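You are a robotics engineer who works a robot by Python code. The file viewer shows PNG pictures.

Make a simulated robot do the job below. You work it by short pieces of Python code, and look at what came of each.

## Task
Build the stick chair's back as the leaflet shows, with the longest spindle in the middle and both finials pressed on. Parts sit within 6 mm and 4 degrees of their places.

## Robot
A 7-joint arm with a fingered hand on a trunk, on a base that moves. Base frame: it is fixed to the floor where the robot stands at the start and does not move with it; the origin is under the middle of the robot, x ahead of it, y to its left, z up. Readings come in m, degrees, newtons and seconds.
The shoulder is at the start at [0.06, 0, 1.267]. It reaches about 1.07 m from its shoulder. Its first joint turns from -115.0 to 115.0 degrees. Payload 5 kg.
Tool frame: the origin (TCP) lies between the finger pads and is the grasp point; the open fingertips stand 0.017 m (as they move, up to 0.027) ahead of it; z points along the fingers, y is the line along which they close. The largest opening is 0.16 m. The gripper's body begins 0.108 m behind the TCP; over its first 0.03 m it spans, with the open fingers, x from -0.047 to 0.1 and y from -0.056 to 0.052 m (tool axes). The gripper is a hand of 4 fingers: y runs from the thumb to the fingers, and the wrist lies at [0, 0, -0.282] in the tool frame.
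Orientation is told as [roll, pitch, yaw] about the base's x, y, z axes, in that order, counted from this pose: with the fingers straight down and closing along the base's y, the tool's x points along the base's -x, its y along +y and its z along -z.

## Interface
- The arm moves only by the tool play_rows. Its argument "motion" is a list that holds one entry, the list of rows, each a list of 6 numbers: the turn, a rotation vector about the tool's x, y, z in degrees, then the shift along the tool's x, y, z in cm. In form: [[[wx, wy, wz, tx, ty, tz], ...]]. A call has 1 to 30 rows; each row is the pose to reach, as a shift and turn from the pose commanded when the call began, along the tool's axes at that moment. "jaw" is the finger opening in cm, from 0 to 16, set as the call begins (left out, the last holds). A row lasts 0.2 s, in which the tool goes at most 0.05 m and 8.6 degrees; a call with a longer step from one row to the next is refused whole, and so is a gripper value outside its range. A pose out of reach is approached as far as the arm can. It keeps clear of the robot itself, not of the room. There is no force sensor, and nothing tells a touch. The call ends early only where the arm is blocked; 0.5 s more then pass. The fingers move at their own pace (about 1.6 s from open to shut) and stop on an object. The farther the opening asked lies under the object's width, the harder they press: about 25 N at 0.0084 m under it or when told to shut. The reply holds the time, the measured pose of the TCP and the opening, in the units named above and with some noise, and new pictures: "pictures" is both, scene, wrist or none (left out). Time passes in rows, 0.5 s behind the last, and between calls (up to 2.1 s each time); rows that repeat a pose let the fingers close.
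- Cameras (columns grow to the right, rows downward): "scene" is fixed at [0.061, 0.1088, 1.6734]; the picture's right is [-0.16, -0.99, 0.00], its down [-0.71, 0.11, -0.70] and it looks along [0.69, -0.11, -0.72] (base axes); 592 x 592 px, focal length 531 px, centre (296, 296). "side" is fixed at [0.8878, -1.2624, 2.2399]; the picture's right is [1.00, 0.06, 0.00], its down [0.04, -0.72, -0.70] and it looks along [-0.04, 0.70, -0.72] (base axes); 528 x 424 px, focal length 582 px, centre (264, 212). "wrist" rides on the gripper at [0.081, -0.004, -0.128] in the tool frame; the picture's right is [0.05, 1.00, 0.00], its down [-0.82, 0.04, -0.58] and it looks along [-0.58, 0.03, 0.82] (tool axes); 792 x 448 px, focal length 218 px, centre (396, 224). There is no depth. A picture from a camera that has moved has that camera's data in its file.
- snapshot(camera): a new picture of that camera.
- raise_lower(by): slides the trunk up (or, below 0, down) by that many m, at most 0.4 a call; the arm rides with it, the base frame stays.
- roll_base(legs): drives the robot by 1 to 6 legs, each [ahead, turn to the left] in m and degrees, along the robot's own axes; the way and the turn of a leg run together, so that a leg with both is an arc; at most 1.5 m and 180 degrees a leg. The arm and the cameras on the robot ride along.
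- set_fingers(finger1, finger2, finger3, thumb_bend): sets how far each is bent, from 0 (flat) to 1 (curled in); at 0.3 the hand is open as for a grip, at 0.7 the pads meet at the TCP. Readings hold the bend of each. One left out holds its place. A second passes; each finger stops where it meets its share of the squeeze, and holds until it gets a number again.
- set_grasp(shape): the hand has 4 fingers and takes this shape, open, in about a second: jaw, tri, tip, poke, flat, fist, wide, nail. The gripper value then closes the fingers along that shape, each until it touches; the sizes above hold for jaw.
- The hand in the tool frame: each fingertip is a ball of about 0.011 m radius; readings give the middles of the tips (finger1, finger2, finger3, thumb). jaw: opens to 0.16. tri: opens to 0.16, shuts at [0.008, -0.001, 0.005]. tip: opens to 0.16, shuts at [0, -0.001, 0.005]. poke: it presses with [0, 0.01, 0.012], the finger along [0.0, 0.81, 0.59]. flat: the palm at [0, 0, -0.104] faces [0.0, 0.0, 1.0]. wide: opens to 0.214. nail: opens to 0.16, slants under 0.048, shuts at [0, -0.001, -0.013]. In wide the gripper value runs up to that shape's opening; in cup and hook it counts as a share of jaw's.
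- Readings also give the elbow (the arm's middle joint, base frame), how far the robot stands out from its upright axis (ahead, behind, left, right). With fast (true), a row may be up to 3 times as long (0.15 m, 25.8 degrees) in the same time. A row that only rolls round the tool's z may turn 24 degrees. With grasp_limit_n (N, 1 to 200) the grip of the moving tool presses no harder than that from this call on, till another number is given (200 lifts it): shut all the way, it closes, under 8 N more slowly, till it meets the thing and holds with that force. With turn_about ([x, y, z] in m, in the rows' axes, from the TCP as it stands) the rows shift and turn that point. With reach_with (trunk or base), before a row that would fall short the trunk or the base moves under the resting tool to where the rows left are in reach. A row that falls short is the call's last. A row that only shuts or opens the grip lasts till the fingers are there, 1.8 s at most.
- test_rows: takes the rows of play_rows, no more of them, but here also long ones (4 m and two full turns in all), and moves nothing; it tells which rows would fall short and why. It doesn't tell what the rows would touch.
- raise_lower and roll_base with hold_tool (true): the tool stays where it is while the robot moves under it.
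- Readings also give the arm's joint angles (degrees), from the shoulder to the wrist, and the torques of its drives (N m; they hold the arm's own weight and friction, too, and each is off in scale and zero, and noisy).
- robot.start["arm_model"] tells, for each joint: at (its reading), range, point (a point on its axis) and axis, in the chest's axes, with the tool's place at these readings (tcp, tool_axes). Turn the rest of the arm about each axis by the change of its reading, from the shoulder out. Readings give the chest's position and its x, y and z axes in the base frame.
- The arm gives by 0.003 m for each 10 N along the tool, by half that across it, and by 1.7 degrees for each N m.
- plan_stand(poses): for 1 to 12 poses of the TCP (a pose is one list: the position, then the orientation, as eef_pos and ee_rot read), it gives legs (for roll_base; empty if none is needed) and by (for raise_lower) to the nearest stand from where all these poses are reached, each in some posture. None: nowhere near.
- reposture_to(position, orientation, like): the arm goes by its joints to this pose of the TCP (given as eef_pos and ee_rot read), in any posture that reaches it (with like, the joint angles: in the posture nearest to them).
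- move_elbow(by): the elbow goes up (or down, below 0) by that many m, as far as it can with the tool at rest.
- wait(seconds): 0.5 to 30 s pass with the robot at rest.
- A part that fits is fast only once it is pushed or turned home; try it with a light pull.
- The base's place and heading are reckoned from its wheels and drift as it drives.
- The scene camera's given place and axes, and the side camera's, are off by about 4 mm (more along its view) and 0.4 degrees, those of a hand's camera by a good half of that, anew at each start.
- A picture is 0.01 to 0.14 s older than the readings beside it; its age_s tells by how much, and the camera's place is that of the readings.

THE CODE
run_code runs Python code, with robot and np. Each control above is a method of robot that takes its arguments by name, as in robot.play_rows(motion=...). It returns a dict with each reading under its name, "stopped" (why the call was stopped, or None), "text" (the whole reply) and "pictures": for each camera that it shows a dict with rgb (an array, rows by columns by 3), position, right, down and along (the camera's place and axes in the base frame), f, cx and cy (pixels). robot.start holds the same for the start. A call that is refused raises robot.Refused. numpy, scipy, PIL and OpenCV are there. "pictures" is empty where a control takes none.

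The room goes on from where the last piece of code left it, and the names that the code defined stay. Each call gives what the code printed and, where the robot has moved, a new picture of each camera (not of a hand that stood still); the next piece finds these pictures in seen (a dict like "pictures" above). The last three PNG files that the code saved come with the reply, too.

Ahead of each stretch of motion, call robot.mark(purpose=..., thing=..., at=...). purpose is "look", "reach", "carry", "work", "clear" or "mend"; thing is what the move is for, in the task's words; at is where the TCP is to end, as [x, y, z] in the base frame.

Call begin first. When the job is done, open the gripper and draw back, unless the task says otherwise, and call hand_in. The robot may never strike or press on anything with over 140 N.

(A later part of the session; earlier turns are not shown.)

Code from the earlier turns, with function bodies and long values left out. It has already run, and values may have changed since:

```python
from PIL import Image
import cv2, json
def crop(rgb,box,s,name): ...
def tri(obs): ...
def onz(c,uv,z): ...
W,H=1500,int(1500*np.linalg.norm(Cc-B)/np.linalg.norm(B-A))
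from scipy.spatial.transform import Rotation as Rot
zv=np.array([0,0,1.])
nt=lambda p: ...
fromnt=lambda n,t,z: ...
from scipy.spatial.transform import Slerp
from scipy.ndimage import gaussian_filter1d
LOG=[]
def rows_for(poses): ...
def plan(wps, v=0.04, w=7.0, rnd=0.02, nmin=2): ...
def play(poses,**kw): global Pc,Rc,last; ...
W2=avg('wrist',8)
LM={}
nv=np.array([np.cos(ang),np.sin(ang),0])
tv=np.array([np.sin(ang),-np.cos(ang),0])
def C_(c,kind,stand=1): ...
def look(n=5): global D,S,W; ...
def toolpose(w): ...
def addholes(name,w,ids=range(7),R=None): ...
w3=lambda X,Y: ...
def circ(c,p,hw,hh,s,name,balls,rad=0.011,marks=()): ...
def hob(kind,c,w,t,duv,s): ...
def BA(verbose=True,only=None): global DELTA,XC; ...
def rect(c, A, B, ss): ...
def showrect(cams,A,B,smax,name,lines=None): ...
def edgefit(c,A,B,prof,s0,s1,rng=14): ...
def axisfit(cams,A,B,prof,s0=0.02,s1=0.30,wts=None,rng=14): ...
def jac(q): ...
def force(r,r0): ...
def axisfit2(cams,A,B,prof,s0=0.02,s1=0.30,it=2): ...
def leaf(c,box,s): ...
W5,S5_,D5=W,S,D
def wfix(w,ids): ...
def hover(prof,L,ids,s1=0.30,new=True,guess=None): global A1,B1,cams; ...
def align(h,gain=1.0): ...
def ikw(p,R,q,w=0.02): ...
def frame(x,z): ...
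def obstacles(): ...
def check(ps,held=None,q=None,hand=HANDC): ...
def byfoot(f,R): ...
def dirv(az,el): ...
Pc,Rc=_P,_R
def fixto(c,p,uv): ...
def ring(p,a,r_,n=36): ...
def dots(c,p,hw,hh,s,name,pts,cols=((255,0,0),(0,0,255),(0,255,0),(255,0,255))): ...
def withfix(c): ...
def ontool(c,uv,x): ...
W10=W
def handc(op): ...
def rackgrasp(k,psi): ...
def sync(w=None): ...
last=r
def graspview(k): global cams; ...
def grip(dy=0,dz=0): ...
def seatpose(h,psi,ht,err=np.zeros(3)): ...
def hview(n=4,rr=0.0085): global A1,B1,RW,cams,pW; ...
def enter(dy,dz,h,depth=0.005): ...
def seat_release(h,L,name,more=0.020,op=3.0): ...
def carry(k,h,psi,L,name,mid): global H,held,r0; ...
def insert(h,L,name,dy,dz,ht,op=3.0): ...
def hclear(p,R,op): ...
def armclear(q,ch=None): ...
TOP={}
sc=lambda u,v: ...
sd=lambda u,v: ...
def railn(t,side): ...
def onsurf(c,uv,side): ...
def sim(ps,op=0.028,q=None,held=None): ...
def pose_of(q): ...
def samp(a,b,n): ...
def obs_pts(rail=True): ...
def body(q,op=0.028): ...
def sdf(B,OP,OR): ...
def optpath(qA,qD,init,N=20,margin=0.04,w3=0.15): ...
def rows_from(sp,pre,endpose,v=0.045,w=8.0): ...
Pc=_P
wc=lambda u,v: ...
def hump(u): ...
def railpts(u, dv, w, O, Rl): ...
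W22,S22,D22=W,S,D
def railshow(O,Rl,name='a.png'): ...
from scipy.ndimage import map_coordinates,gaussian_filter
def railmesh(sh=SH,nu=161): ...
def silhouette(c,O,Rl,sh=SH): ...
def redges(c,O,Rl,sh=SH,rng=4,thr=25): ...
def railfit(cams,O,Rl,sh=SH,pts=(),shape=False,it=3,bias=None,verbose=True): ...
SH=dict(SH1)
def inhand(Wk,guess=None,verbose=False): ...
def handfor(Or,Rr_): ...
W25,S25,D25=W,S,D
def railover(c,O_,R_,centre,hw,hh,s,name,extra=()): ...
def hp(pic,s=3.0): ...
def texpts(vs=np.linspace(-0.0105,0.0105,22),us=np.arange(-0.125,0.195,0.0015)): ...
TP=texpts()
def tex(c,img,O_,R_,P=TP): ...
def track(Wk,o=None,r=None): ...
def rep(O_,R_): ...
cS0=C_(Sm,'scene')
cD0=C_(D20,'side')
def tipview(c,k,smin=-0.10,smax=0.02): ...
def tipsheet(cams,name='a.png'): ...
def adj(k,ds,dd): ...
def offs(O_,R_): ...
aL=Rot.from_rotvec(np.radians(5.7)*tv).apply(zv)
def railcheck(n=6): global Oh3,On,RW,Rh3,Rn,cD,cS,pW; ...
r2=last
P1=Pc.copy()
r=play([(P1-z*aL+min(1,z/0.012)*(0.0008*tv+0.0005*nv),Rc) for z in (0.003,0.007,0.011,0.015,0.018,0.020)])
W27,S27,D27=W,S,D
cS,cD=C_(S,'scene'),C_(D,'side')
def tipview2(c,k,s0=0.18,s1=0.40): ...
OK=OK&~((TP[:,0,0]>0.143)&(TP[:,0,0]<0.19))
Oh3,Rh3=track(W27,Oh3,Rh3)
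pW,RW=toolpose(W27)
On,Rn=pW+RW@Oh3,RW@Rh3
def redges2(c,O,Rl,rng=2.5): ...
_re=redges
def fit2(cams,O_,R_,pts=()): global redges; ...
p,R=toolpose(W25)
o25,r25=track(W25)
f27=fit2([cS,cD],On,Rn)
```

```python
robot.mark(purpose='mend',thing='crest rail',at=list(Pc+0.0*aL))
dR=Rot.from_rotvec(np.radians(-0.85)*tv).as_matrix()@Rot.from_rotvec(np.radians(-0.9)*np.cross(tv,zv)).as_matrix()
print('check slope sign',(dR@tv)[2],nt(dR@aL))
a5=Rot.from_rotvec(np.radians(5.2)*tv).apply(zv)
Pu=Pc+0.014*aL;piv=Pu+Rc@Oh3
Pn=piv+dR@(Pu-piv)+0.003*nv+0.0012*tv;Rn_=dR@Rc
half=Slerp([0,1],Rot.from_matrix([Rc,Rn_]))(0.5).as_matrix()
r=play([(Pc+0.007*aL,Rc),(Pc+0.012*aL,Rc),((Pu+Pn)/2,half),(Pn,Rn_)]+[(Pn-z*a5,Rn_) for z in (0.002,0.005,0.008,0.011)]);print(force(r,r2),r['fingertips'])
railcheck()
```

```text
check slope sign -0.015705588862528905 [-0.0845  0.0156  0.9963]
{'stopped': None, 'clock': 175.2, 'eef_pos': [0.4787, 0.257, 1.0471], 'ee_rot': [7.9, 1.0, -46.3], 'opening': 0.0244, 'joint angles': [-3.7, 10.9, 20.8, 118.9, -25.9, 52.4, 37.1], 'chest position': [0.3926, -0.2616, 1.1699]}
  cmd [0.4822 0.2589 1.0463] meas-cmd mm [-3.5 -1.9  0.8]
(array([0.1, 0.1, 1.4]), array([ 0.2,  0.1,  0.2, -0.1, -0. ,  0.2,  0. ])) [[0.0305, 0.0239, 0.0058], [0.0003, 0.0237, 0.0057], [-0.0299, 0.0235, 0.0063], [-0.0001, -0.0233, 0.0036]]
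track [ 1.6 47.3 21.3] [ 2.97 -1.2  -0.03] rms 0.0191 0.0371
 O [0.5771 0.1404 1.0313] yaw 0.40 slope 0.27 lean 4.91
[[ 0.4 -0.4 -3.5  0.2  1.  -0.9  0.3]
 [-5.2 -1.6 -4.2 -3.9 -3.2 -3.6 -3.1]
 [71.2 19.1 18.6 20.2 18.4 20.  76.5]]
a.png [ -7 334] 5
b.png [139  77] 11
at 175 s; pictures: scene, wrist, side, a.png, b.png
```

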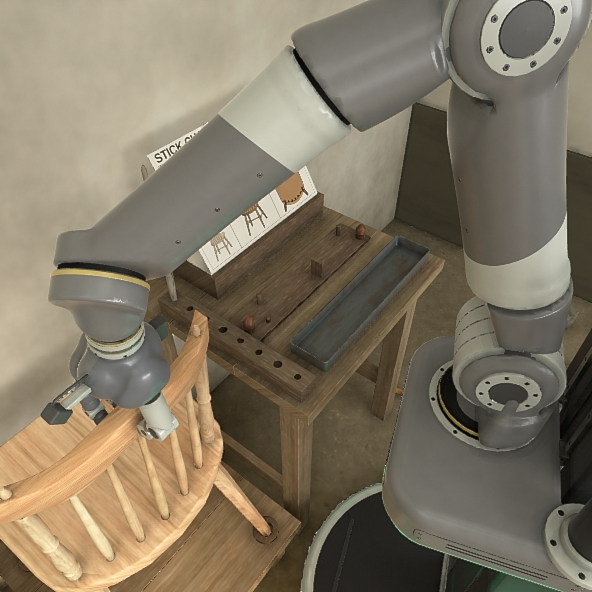

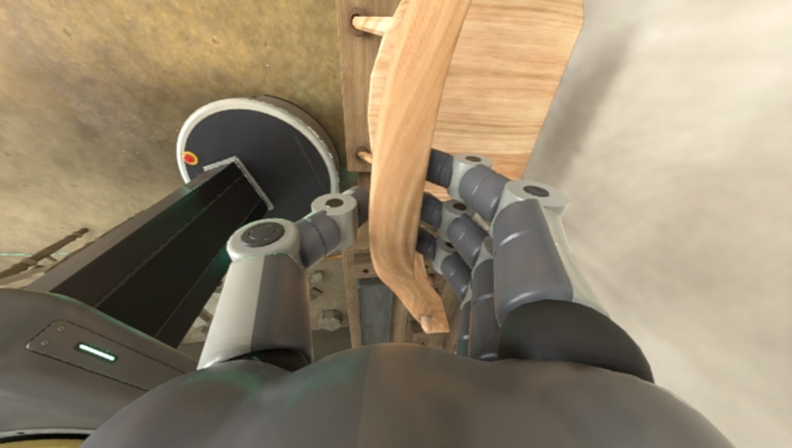

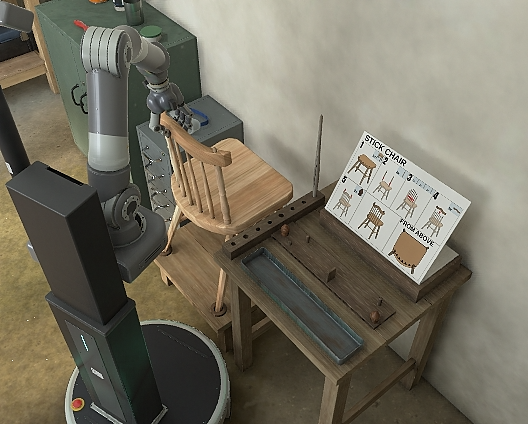

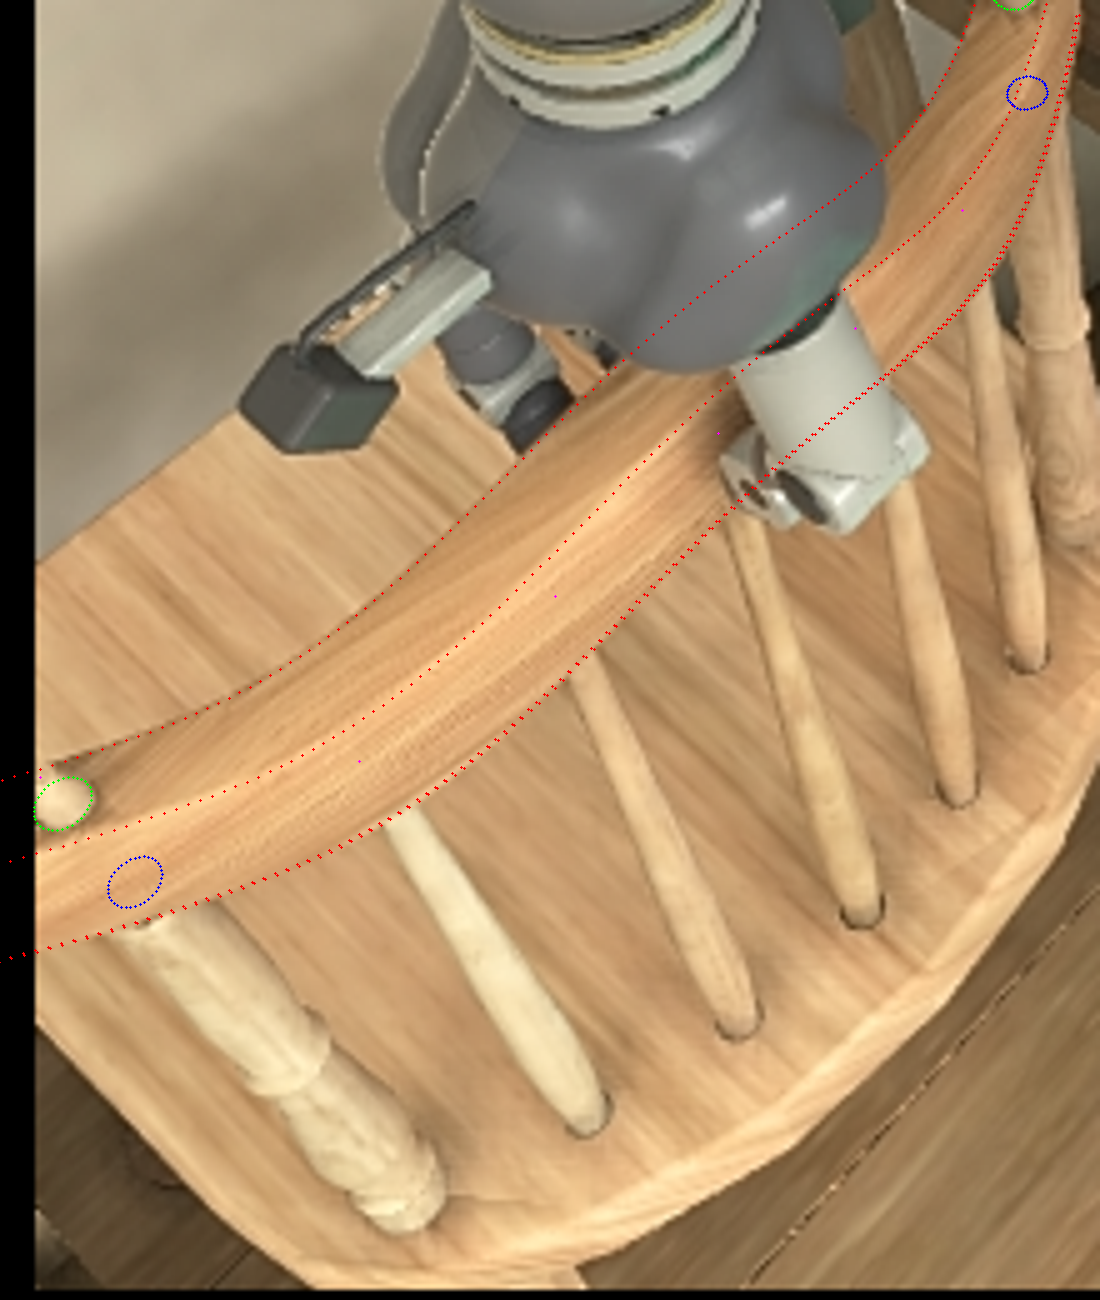

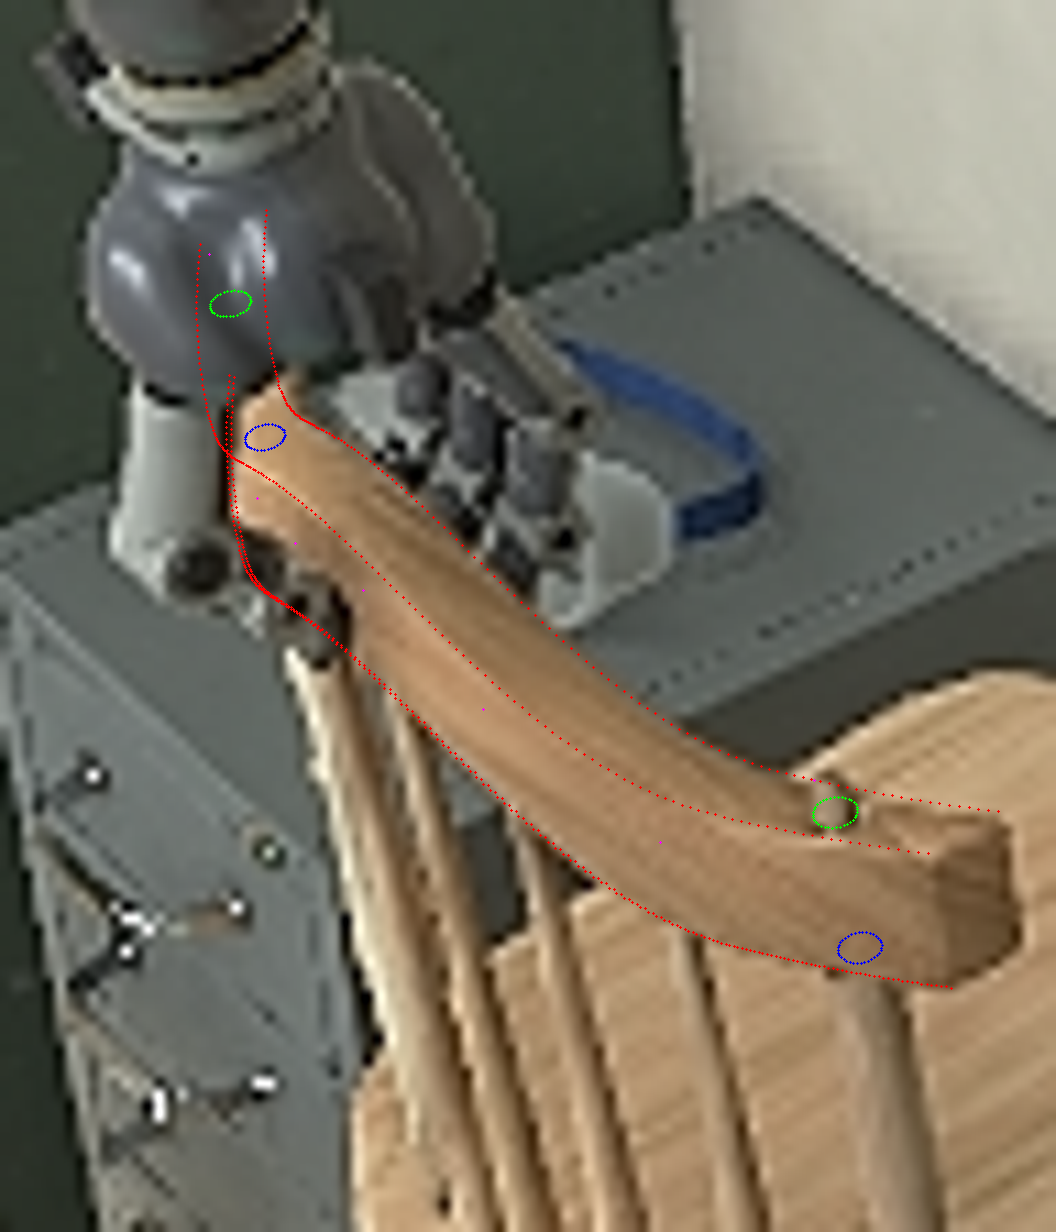

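```python
robot.mark(purpose='work',thing='crest rail',at=list(Pc-0.005*a5))
r3=last;P1=Pc.copy()
r=play([(P1-z*a5,Rc) for z in (0.002,0.005,0.008,0.011,0.013)]);print(force(r,r3),r['fingertips'])
railcheck();f28=fit2([cS,cD],On,Rn)
Image.fromarray(np.vstack([np.hstack([tipview2(c,f'H{i}') for i in range(7)]) for c in (cS,cD)])).save('c.png')
```

```text
{'stopped': None, 'clock': 176.5, 'eef_pos': [0.4807, 0.2581, 1.0418], 'ee_rot': [8.5, 1.0, -46.4], 'opening': 0.0245, 'joint angles': [-4.2, 11.4, 20.6, 119.3, -26.4, 51.2, 38.4], 'chest position': [0.3904, -0.2624, 1.1694]}
  cmd [0.483  0.2597 1.0333] meas-cmd mm [-2.3 -1.6  8.5]
(array([-3.4,  0.9, 18.4]), array([-0.3,  0. , -0.2, -0. , -0.1,  0.1, -0. ])) [[0.0305, 0.0239, 0.0058], [0.0003, 0.0237, 0.0057], [-0.0299, 0.0235, 0.0063], [-0.0001, -0.0233, 0.0036]]
track [ 0.8 46.7 20.4] [ 2.94 -1.19 -0.04] rms 0.0189 0.0371
 O [0.5751 0.1397 1.0295] yaw 0.44 slope 0.15 lean 5.51
[[ 1.1  0.4 -2.8  0.9  1.7 -0.1  0.9]
 [-3.   0.2 -2.1 -1.6 -1.1 -1.7 -0.7]
 [73.2 21.2 20.9 22.4 20.4 21.7 77.7]]
a.png [ -6 336] 5
b.png [138  78] 11
 n 101 med 0.05 mad 0.13
 n 83 med 0.02 mad 0.09
 O [0.5768 0.14   1.0292] yaw -0.06 slope 0.13 lean 6.24 []
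at 176 s; pictures: scene, wrist, side, a.png, b.png, c.png
```

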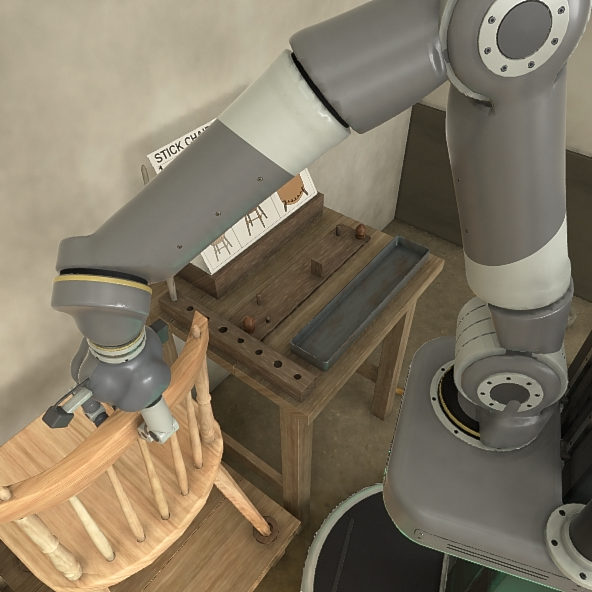

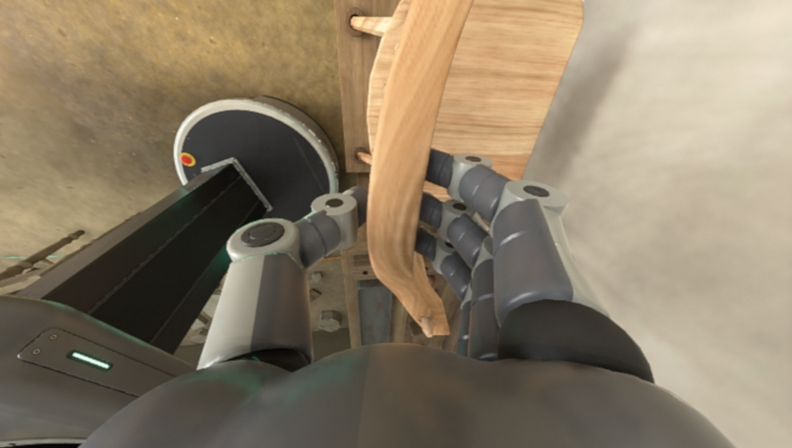

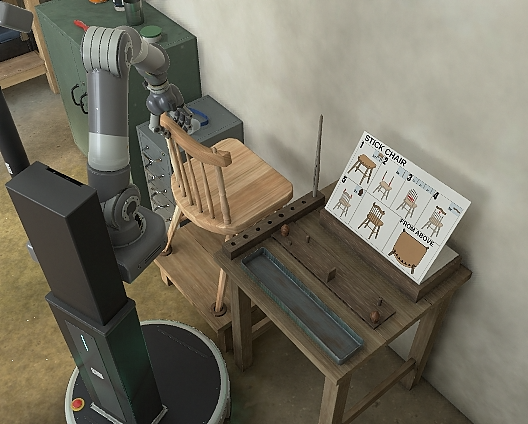

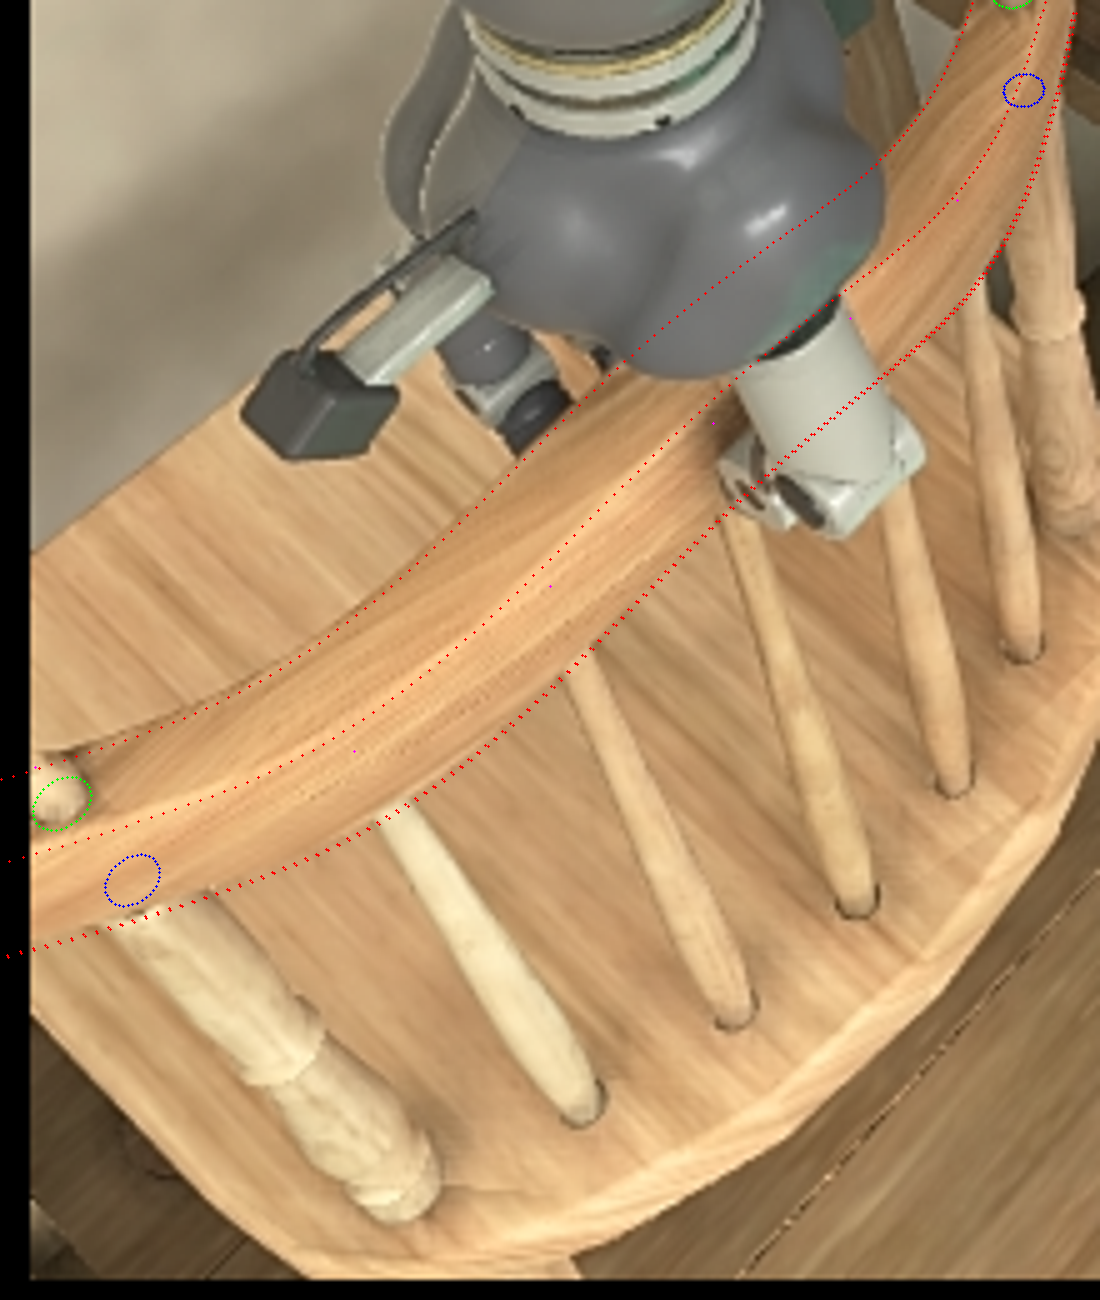

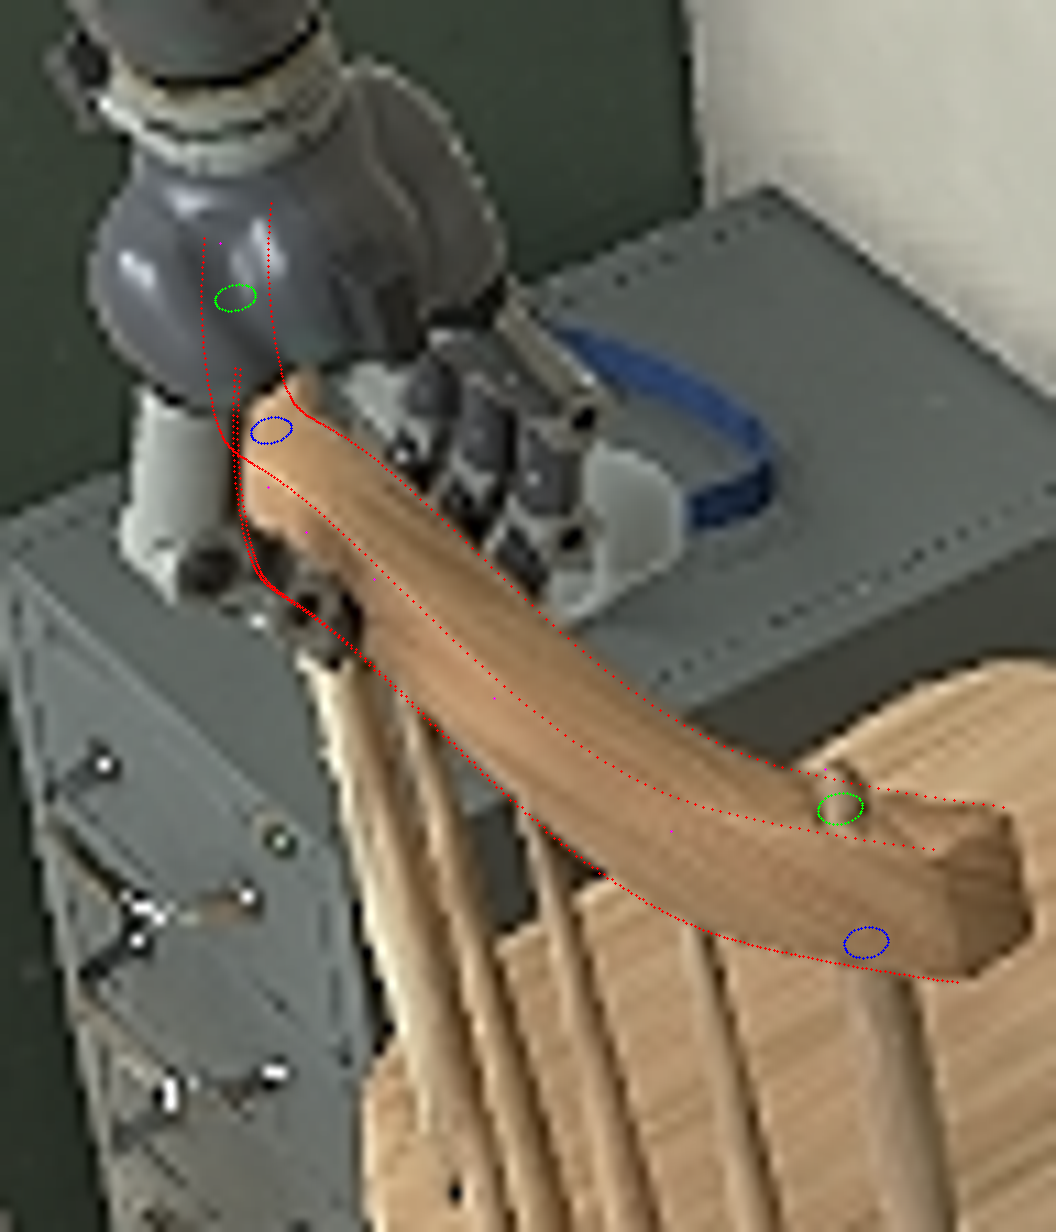

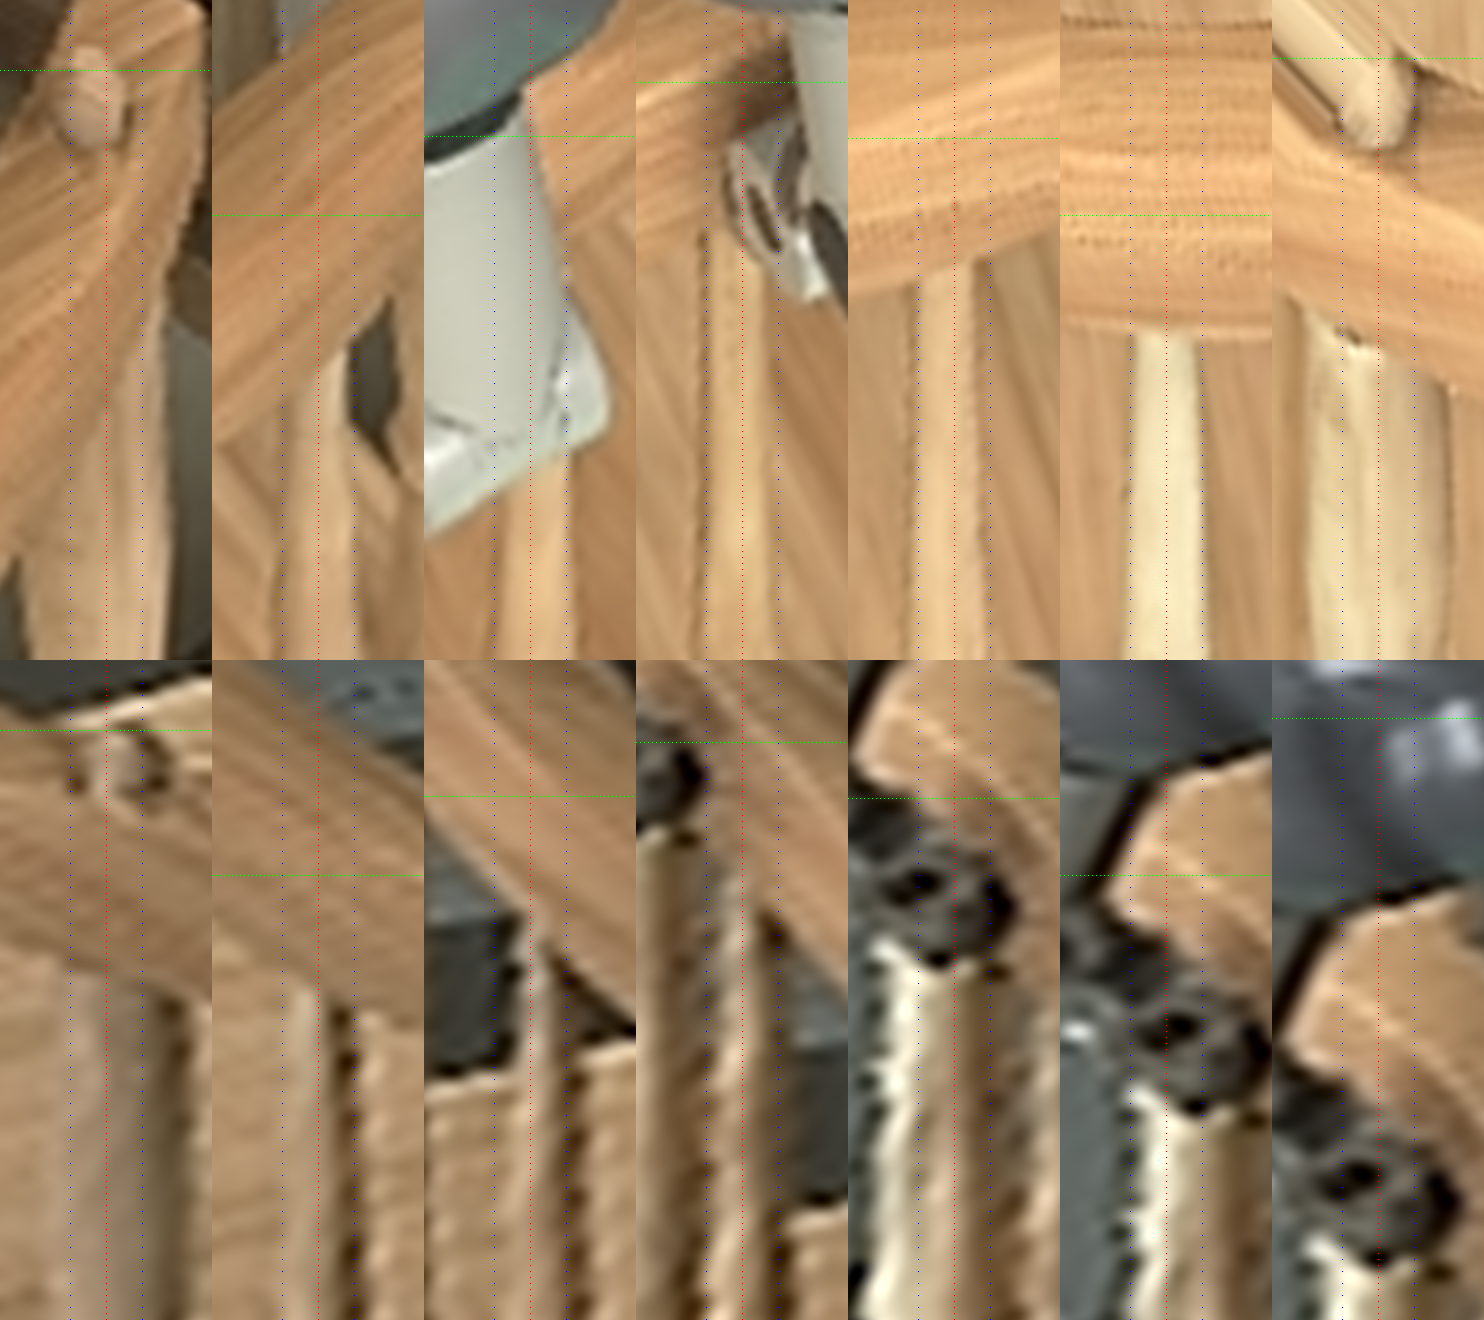

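```python
seen_=set()
for P_,R_,r_ in LOG:
    k=(r_['shape'],round(r_['opening'],2))
    if k not in seen_ and r_['shape']!='jaw': seen_.add(k);print(k,r_['fingertips'],r_['bend'])
look(8);S29,D29=S,D;cS,cD=C_(S,'scene'),C_(D,'side')
F=[fromnt(0.6897,0.5335,0.751),fromnt(0.672,0.9702,0.751)]
def finview(c,A,a=zv,s0=-0.02,s1=0.07):
    ss=np.arange(s0,s1,0.00025)[:360];J,ok,e=rect(c,A,A+a,ss);J=np.clip(J*1.6,0,255).astype(np.uint8);J=cv2.resize(J,None,fx=1.5,fy=1.5);m=J.shape[1]//2
    J[::6,m]=(255,0,0)
    for k in range(0,540,60):J[k,m-120:m+121:30]=(0,255,255)
    d=A-c['position'];print('elev',np.degrees(np.arcsin(-d@a/np.linalg.norm(d))).round(1),nt(e).round(2));return J[::-1]
Image.fromarray(np.vstack([np.hstack([finview(c,F[0]) for c in (cS,cD,C_(W5,'wrist'),C_(W2,'wrist'))]),np.hstack([finview(c,F[1]) for c in (cS,cD,C_(W22,'wrist'),C_(W10,'wrist'))])])).save('a.png')
crop(S['rgb'],(215,280,295,360),14,'b.png')
```

```text
('tip', 0.07) [[0.0297, 0.125, -0.0141], [-0.0004, 0.0416, 0.0066], [-0.0301, 0.1246, -0.0154], [-0.0004, -0.0544, 0.005]] [0.01, 0.54, 0.01, 0.49]
('tip', 0.04) [[0.0298, 0.1223, -0.0128], [0.0001, 0.0301, 0.0054], [-0.0301, 0.1219, -0.013], [0.0002, -0.0328, 0.0045]] [0.02, 0.6, 0.03, 0.6]
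('tip', 0.01) [[0.0308, 0.108, -0.0022], [0.0005, 0.0131, 0.0063], [-0.0292, 0.1078, -0.002], [-0.0002, -0.0159, 0.0039]] [0.16, 0.69, 0.16, 0.68]
('tip', 0.06) [[0.0299, 0.1244, -0.0146], [-0.0001, 0.0413, 0.0067], [-0.0298, 0.1248, -0.0152], [0.0004, -0.0426, 0.0043]] [0.02, 0.55, 0.01, 0.55]
('tip', 0.03) [[0.0305, 0.1209, -0.0115], [0.0, 0.0284, 0.0072], [-0.0301, 0.124, -0.0141], [-0.0006, -0.0302, 0.0035]] [0.04, 0.61, 0.02, 0.61]
('tip', 0.02) [[0.0293, 0.1065, -0.0015], [0.0001, 0.0192, 0.006], [-0.0295, 0.1067, -0.0007], [-0.0002, -0.0214, 0.0047]] [0.17, 0.66, 0.18, 0.65]
('tip', 0.0) [[0.0299, 0.1212, -0.0123], [0.001, 0.0073, 0.0069], [-0.0296, 0.1209, -0.0124], [-0.0004, -0.0099, 0.0035]] [0.05, 0.71, 0.04, 0.7]
elev 49.0 [-0.7   0.72  0.  ]
elev 47.9 [ 0.75  0.67 -0.  ]
elev 81.5 [-0.7   0.71  0.  ]
elev 71.5 [-0.22  0.98  0.  ]
elev 38.9 [-0.87  0.49  0.  ]
elev 54.9 [0.54 0.84 0.  ]
elev 37.7 [-1.    0.01  0.  ]
elev 8.2 [-0.97  0.24  0.  ]
at 176 s; pictures: a.png, b.png
```

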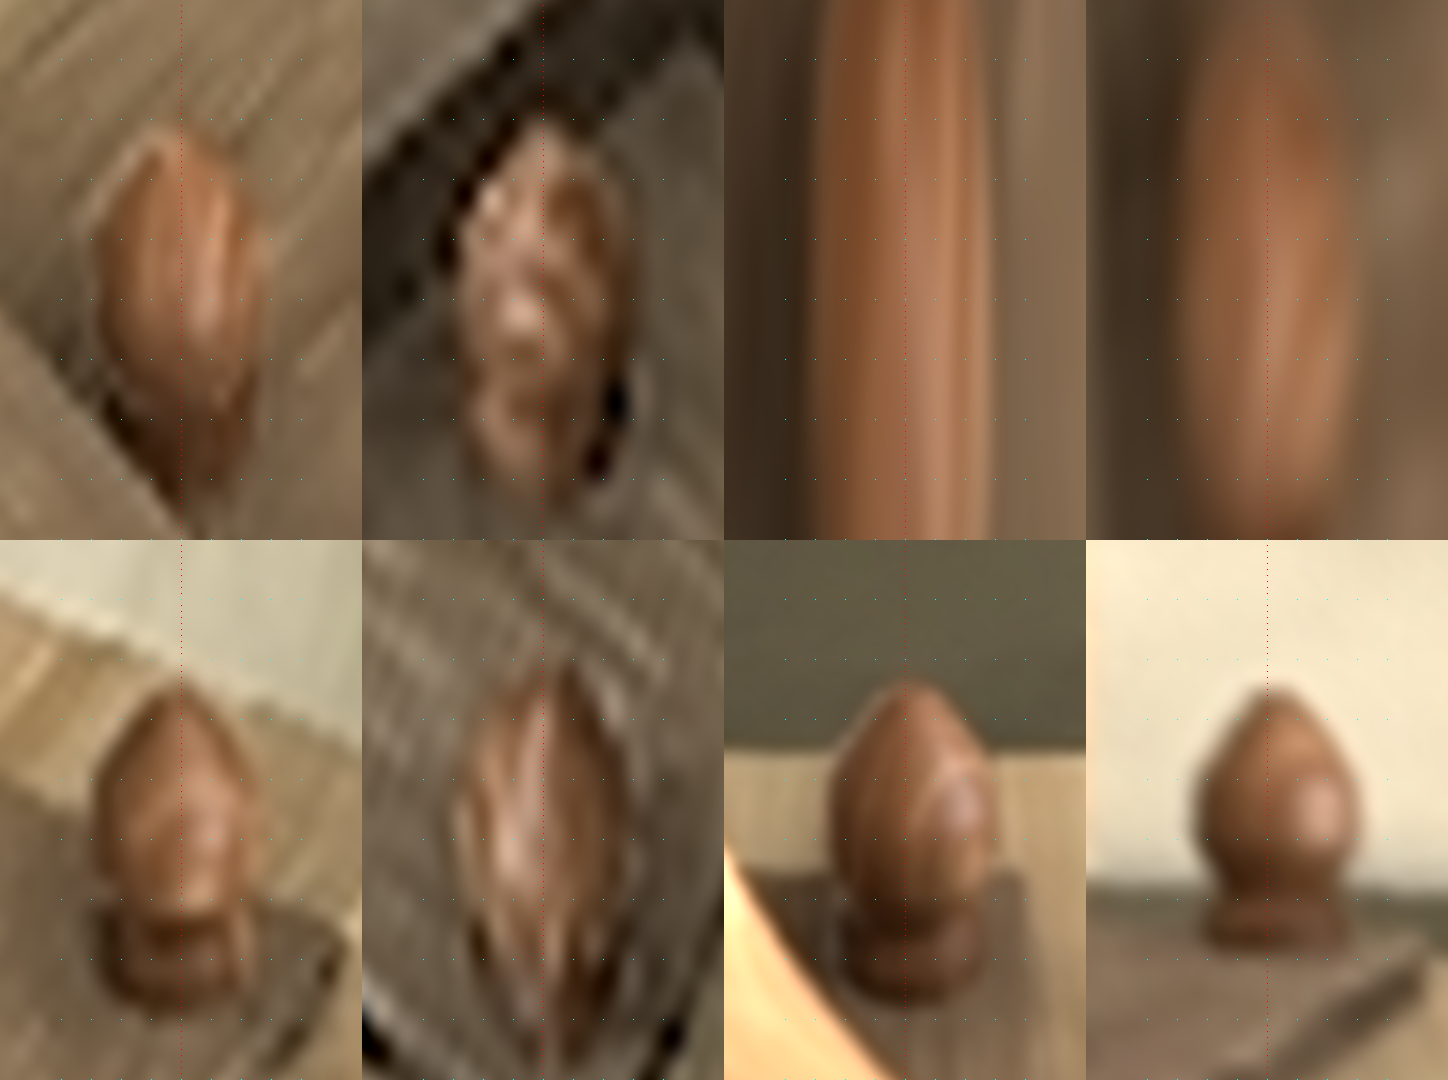

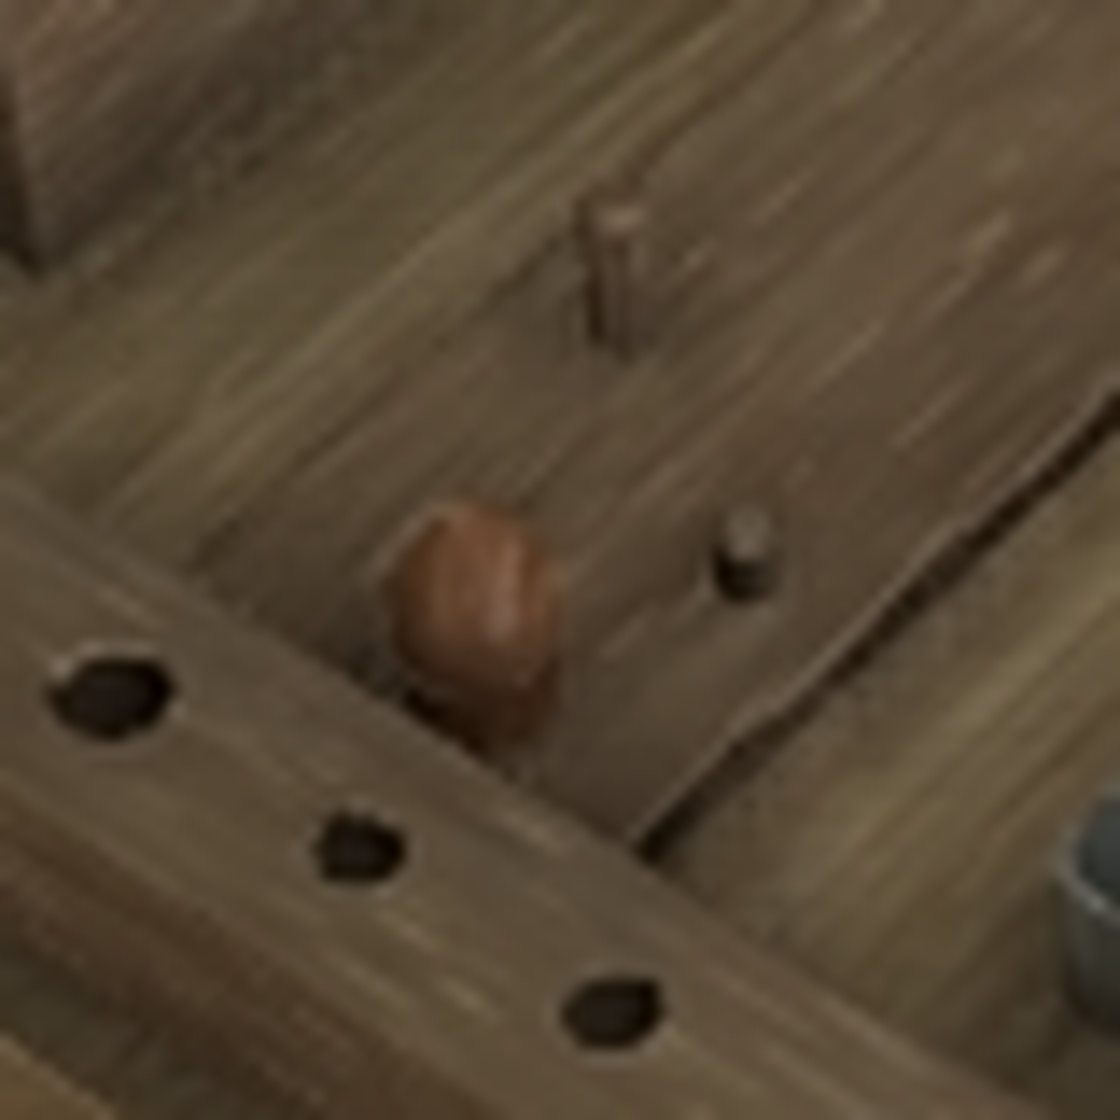

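```python
for u,v in [(0,468),(400,700),(900,1000),(1100,1118)]: print('rack edge',nt(onz(cS,(215+u/14,280+v/14),0.781)).round(4))
print('stand foot',nt(onz(cS,(215+38/14,280+272/14),0.737)).round(4))
crop(S['rgb'],(155,180,335,310),7,'a.png');crop(D['rgb'],(300,170,480,320),7,'b.png')
print('peg',nt(tri([(cS,(215+618/14,280+215/14)),(cD,(308.5,238.5))])[0]))
```

```text
rack edge [0.7663 0.504  0.781 ]
rack edge [0.6814 0.5069 0.781 ]
rack edge [0.5807 0.5088 0.781 ]
rack edge [0.5427 0.5098 0.781 ]
stand foot [0.8257 0.568  0.737 ]
peg [0.7268 0.6141 0.7739]
at 176 s; pictures: a.png, b.png
```

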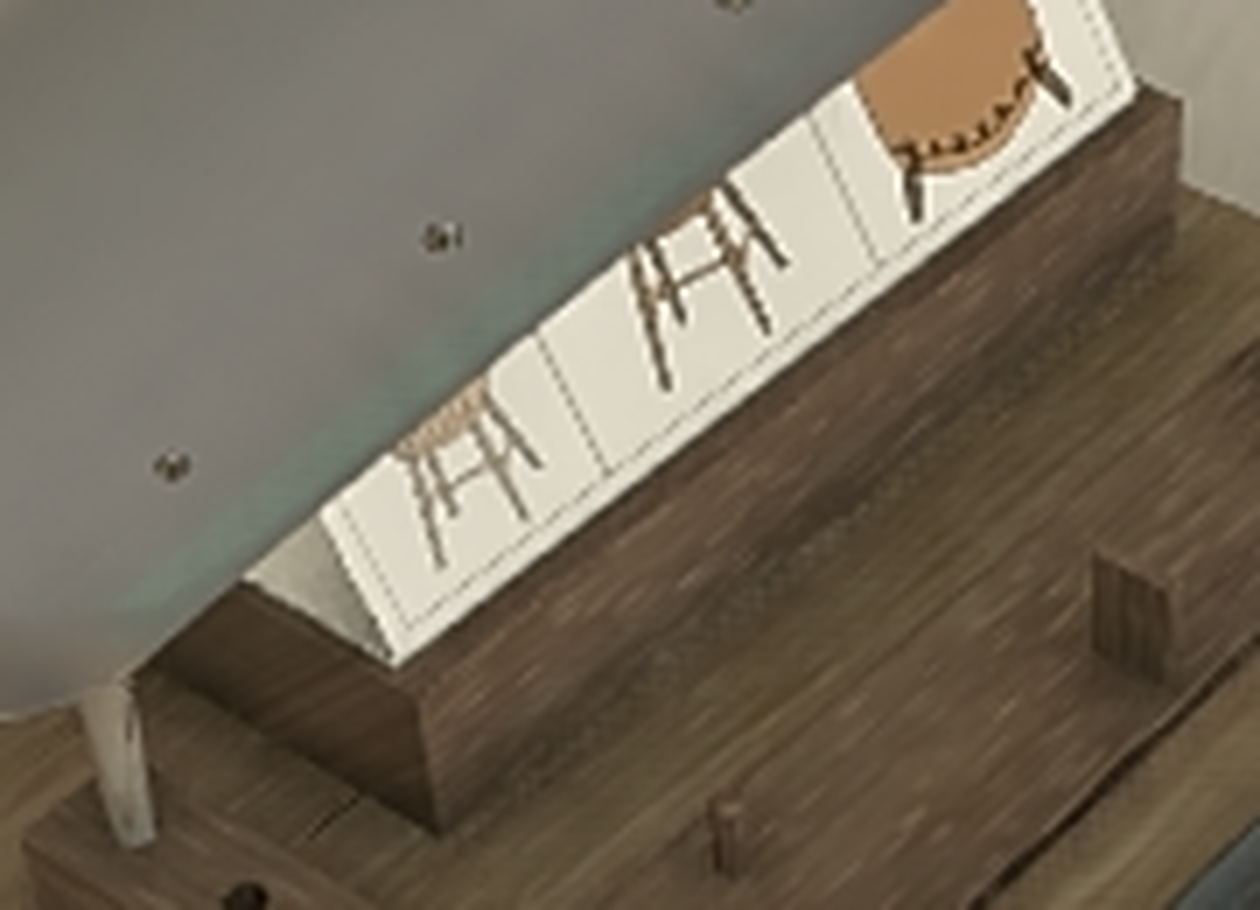

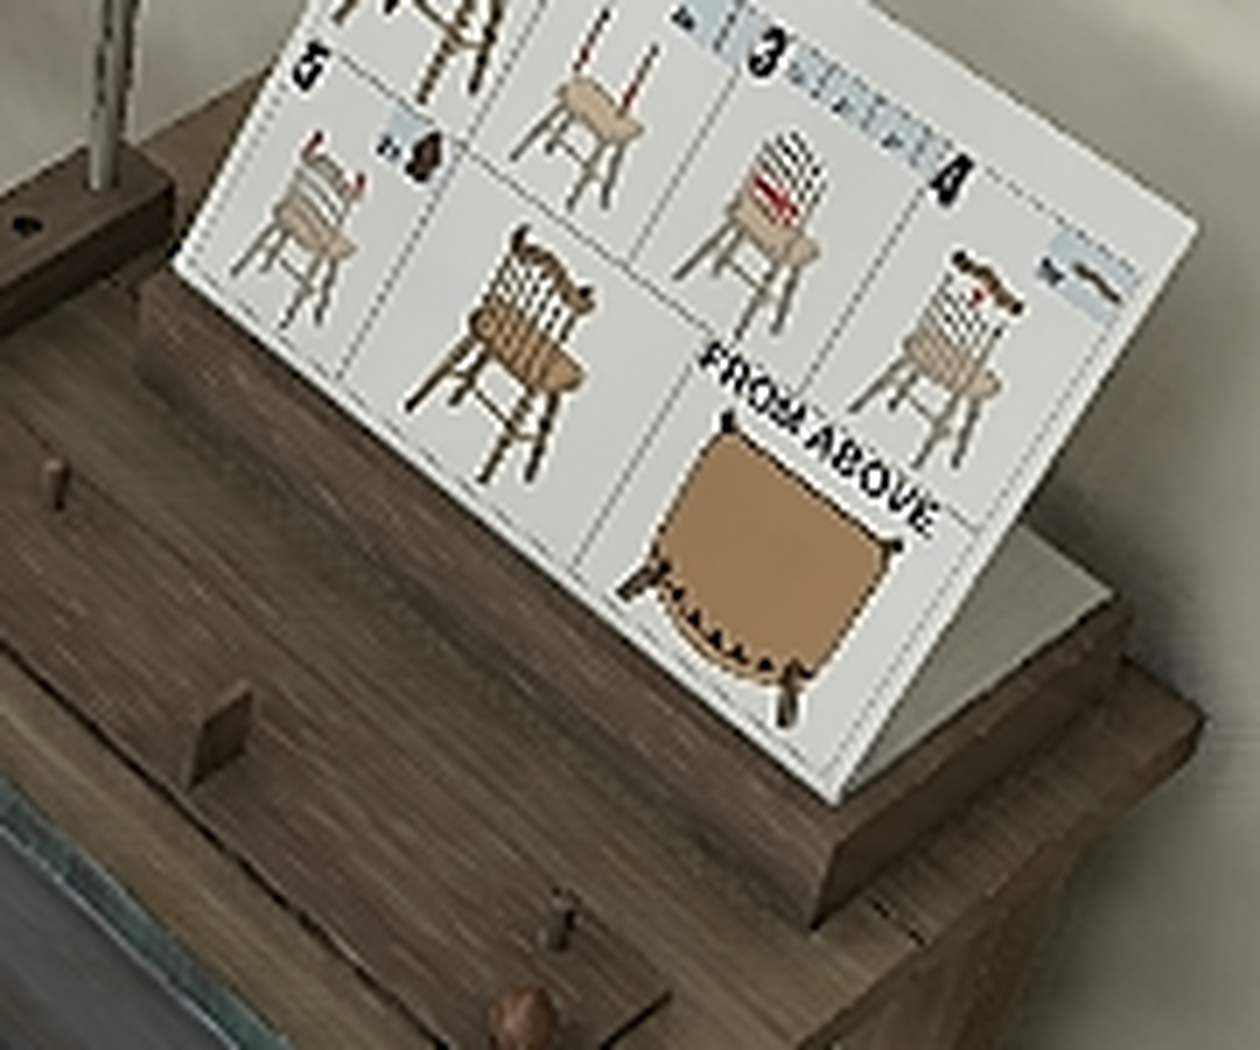

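```python
robot.mark(purpose='clear',thing='crest rail',at=list(Pc+0.07*a5))
r=play([(Pc+0.004*a5,Rc),(Pc+0.008*a5,Rc)])
r=robot.set_grasp(shape='tip');last=r;print(r['fingertips'],r['opening'],r['stopped'])
def Rfin(beta,axis=zv,tilt=3.0):
    y=np.cos(np.radians(beta))*nv+np.sin(np.radians(beta))*tv;y=y-axis*(y@axis);y/=np.linalg.norm(y)
    R=np.array([np.cross(y,-axis),y,-axis]).T
    return R@Rot.from_rotvec([-np.radians(tilt),0,0]).as_matrix()
Rg=Rfin(14);print(nt(Rg[:,0]),nt(Rg[:,1]),nt(Rg[:,2]),nt(Rc[:,1]))
PIN=np.array([0,-0.001,0.005])
g=F[0]+[0,0,0.0225]-Rg@PIN-fromnt(0,0.0022,0.001)
ps=plan([(Pc+0.065*a5,Rc),(fromnt(0.60,0.33,1.115),Rc),(fromnt(0.675,0.50,1.0),Rg),(g+[0,0,0.06],Rg),(g,Rg)],v=0.035,rnd=0.012)
for p,R in ps: print(nt(p).round(3),end=' ')
print(robot.test_rows(motion=[rows_for(ps)])['text'].split('fingertips')[0])
look(8);S30,D30=S,D;cS,cD=C_(S,'scene'),C_(D,'side');f30=fit2([cS,cD],*f28)
```

```text
{'stopped': None, 'clock': 177.1, 'eef_pos': [0.4802, 0.2584, 1.0434], 'ee_rot': [8.0, 1.0, -46.4], 'opening': 0.0244, 'joint angles': [-4.0, 11.3, 20.6, 119.0, -26.2, 51.8, 37.7], 'chest position': [0.392, -0.2626, 1.1693]}
  cmd [0.4825 0.2592 1.0413] meas-cmd mm [-2.3 -0.8  2.1]
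[[0.0302, 0.1214, -0.0122], [0.0005, 0.0857, 0.0085], [-0.0302, 0.1206, -0.0116], [0.0004, -0.0865, 0.0074]] 0.1592 None
[ 0.2419 -0.9703  0.    ] [0.969  0.2416 0.0523] [ 0.0508  0.0127 -0.9986] [ 0.99   -0.004   0.1412]
[0.528 0.141 1.05 ] [0.526 0.141 1.077] [0.527 0.149 1.104] [0.539 0.18  1.108] [0.553 0.213 1.109] [0.566 0.246 1.111] [0.579 0.279 1.113] [0.593 0.312 1.114] [0.606 0.343 1.106] [0.618 0.371 1.087] [0.63  0.398 1.069] [0.642 0.426 1.05 ] [0.655 0.454 1.031] [0.667 0.482 1.012] [0.676 0.502 0.988] [0.679 0.509 0.953] [0.683 0.516 0.918] [0.686 0.523 0.884] [0.689 0.529 0.849] [0.69  0.531 0.813] [0.69  0.531 0.786] [0.69  0.531 0.778] every row is in reach

 n 106 med 0.03 mad 0.14
 n 107 med 0.00 mad 0.13
 O [0.5724 0.14   1.0284] yaw -0.20 slope 0.20 lean 6.78 []
at 178 s; pictures: scene, wrist, side
```

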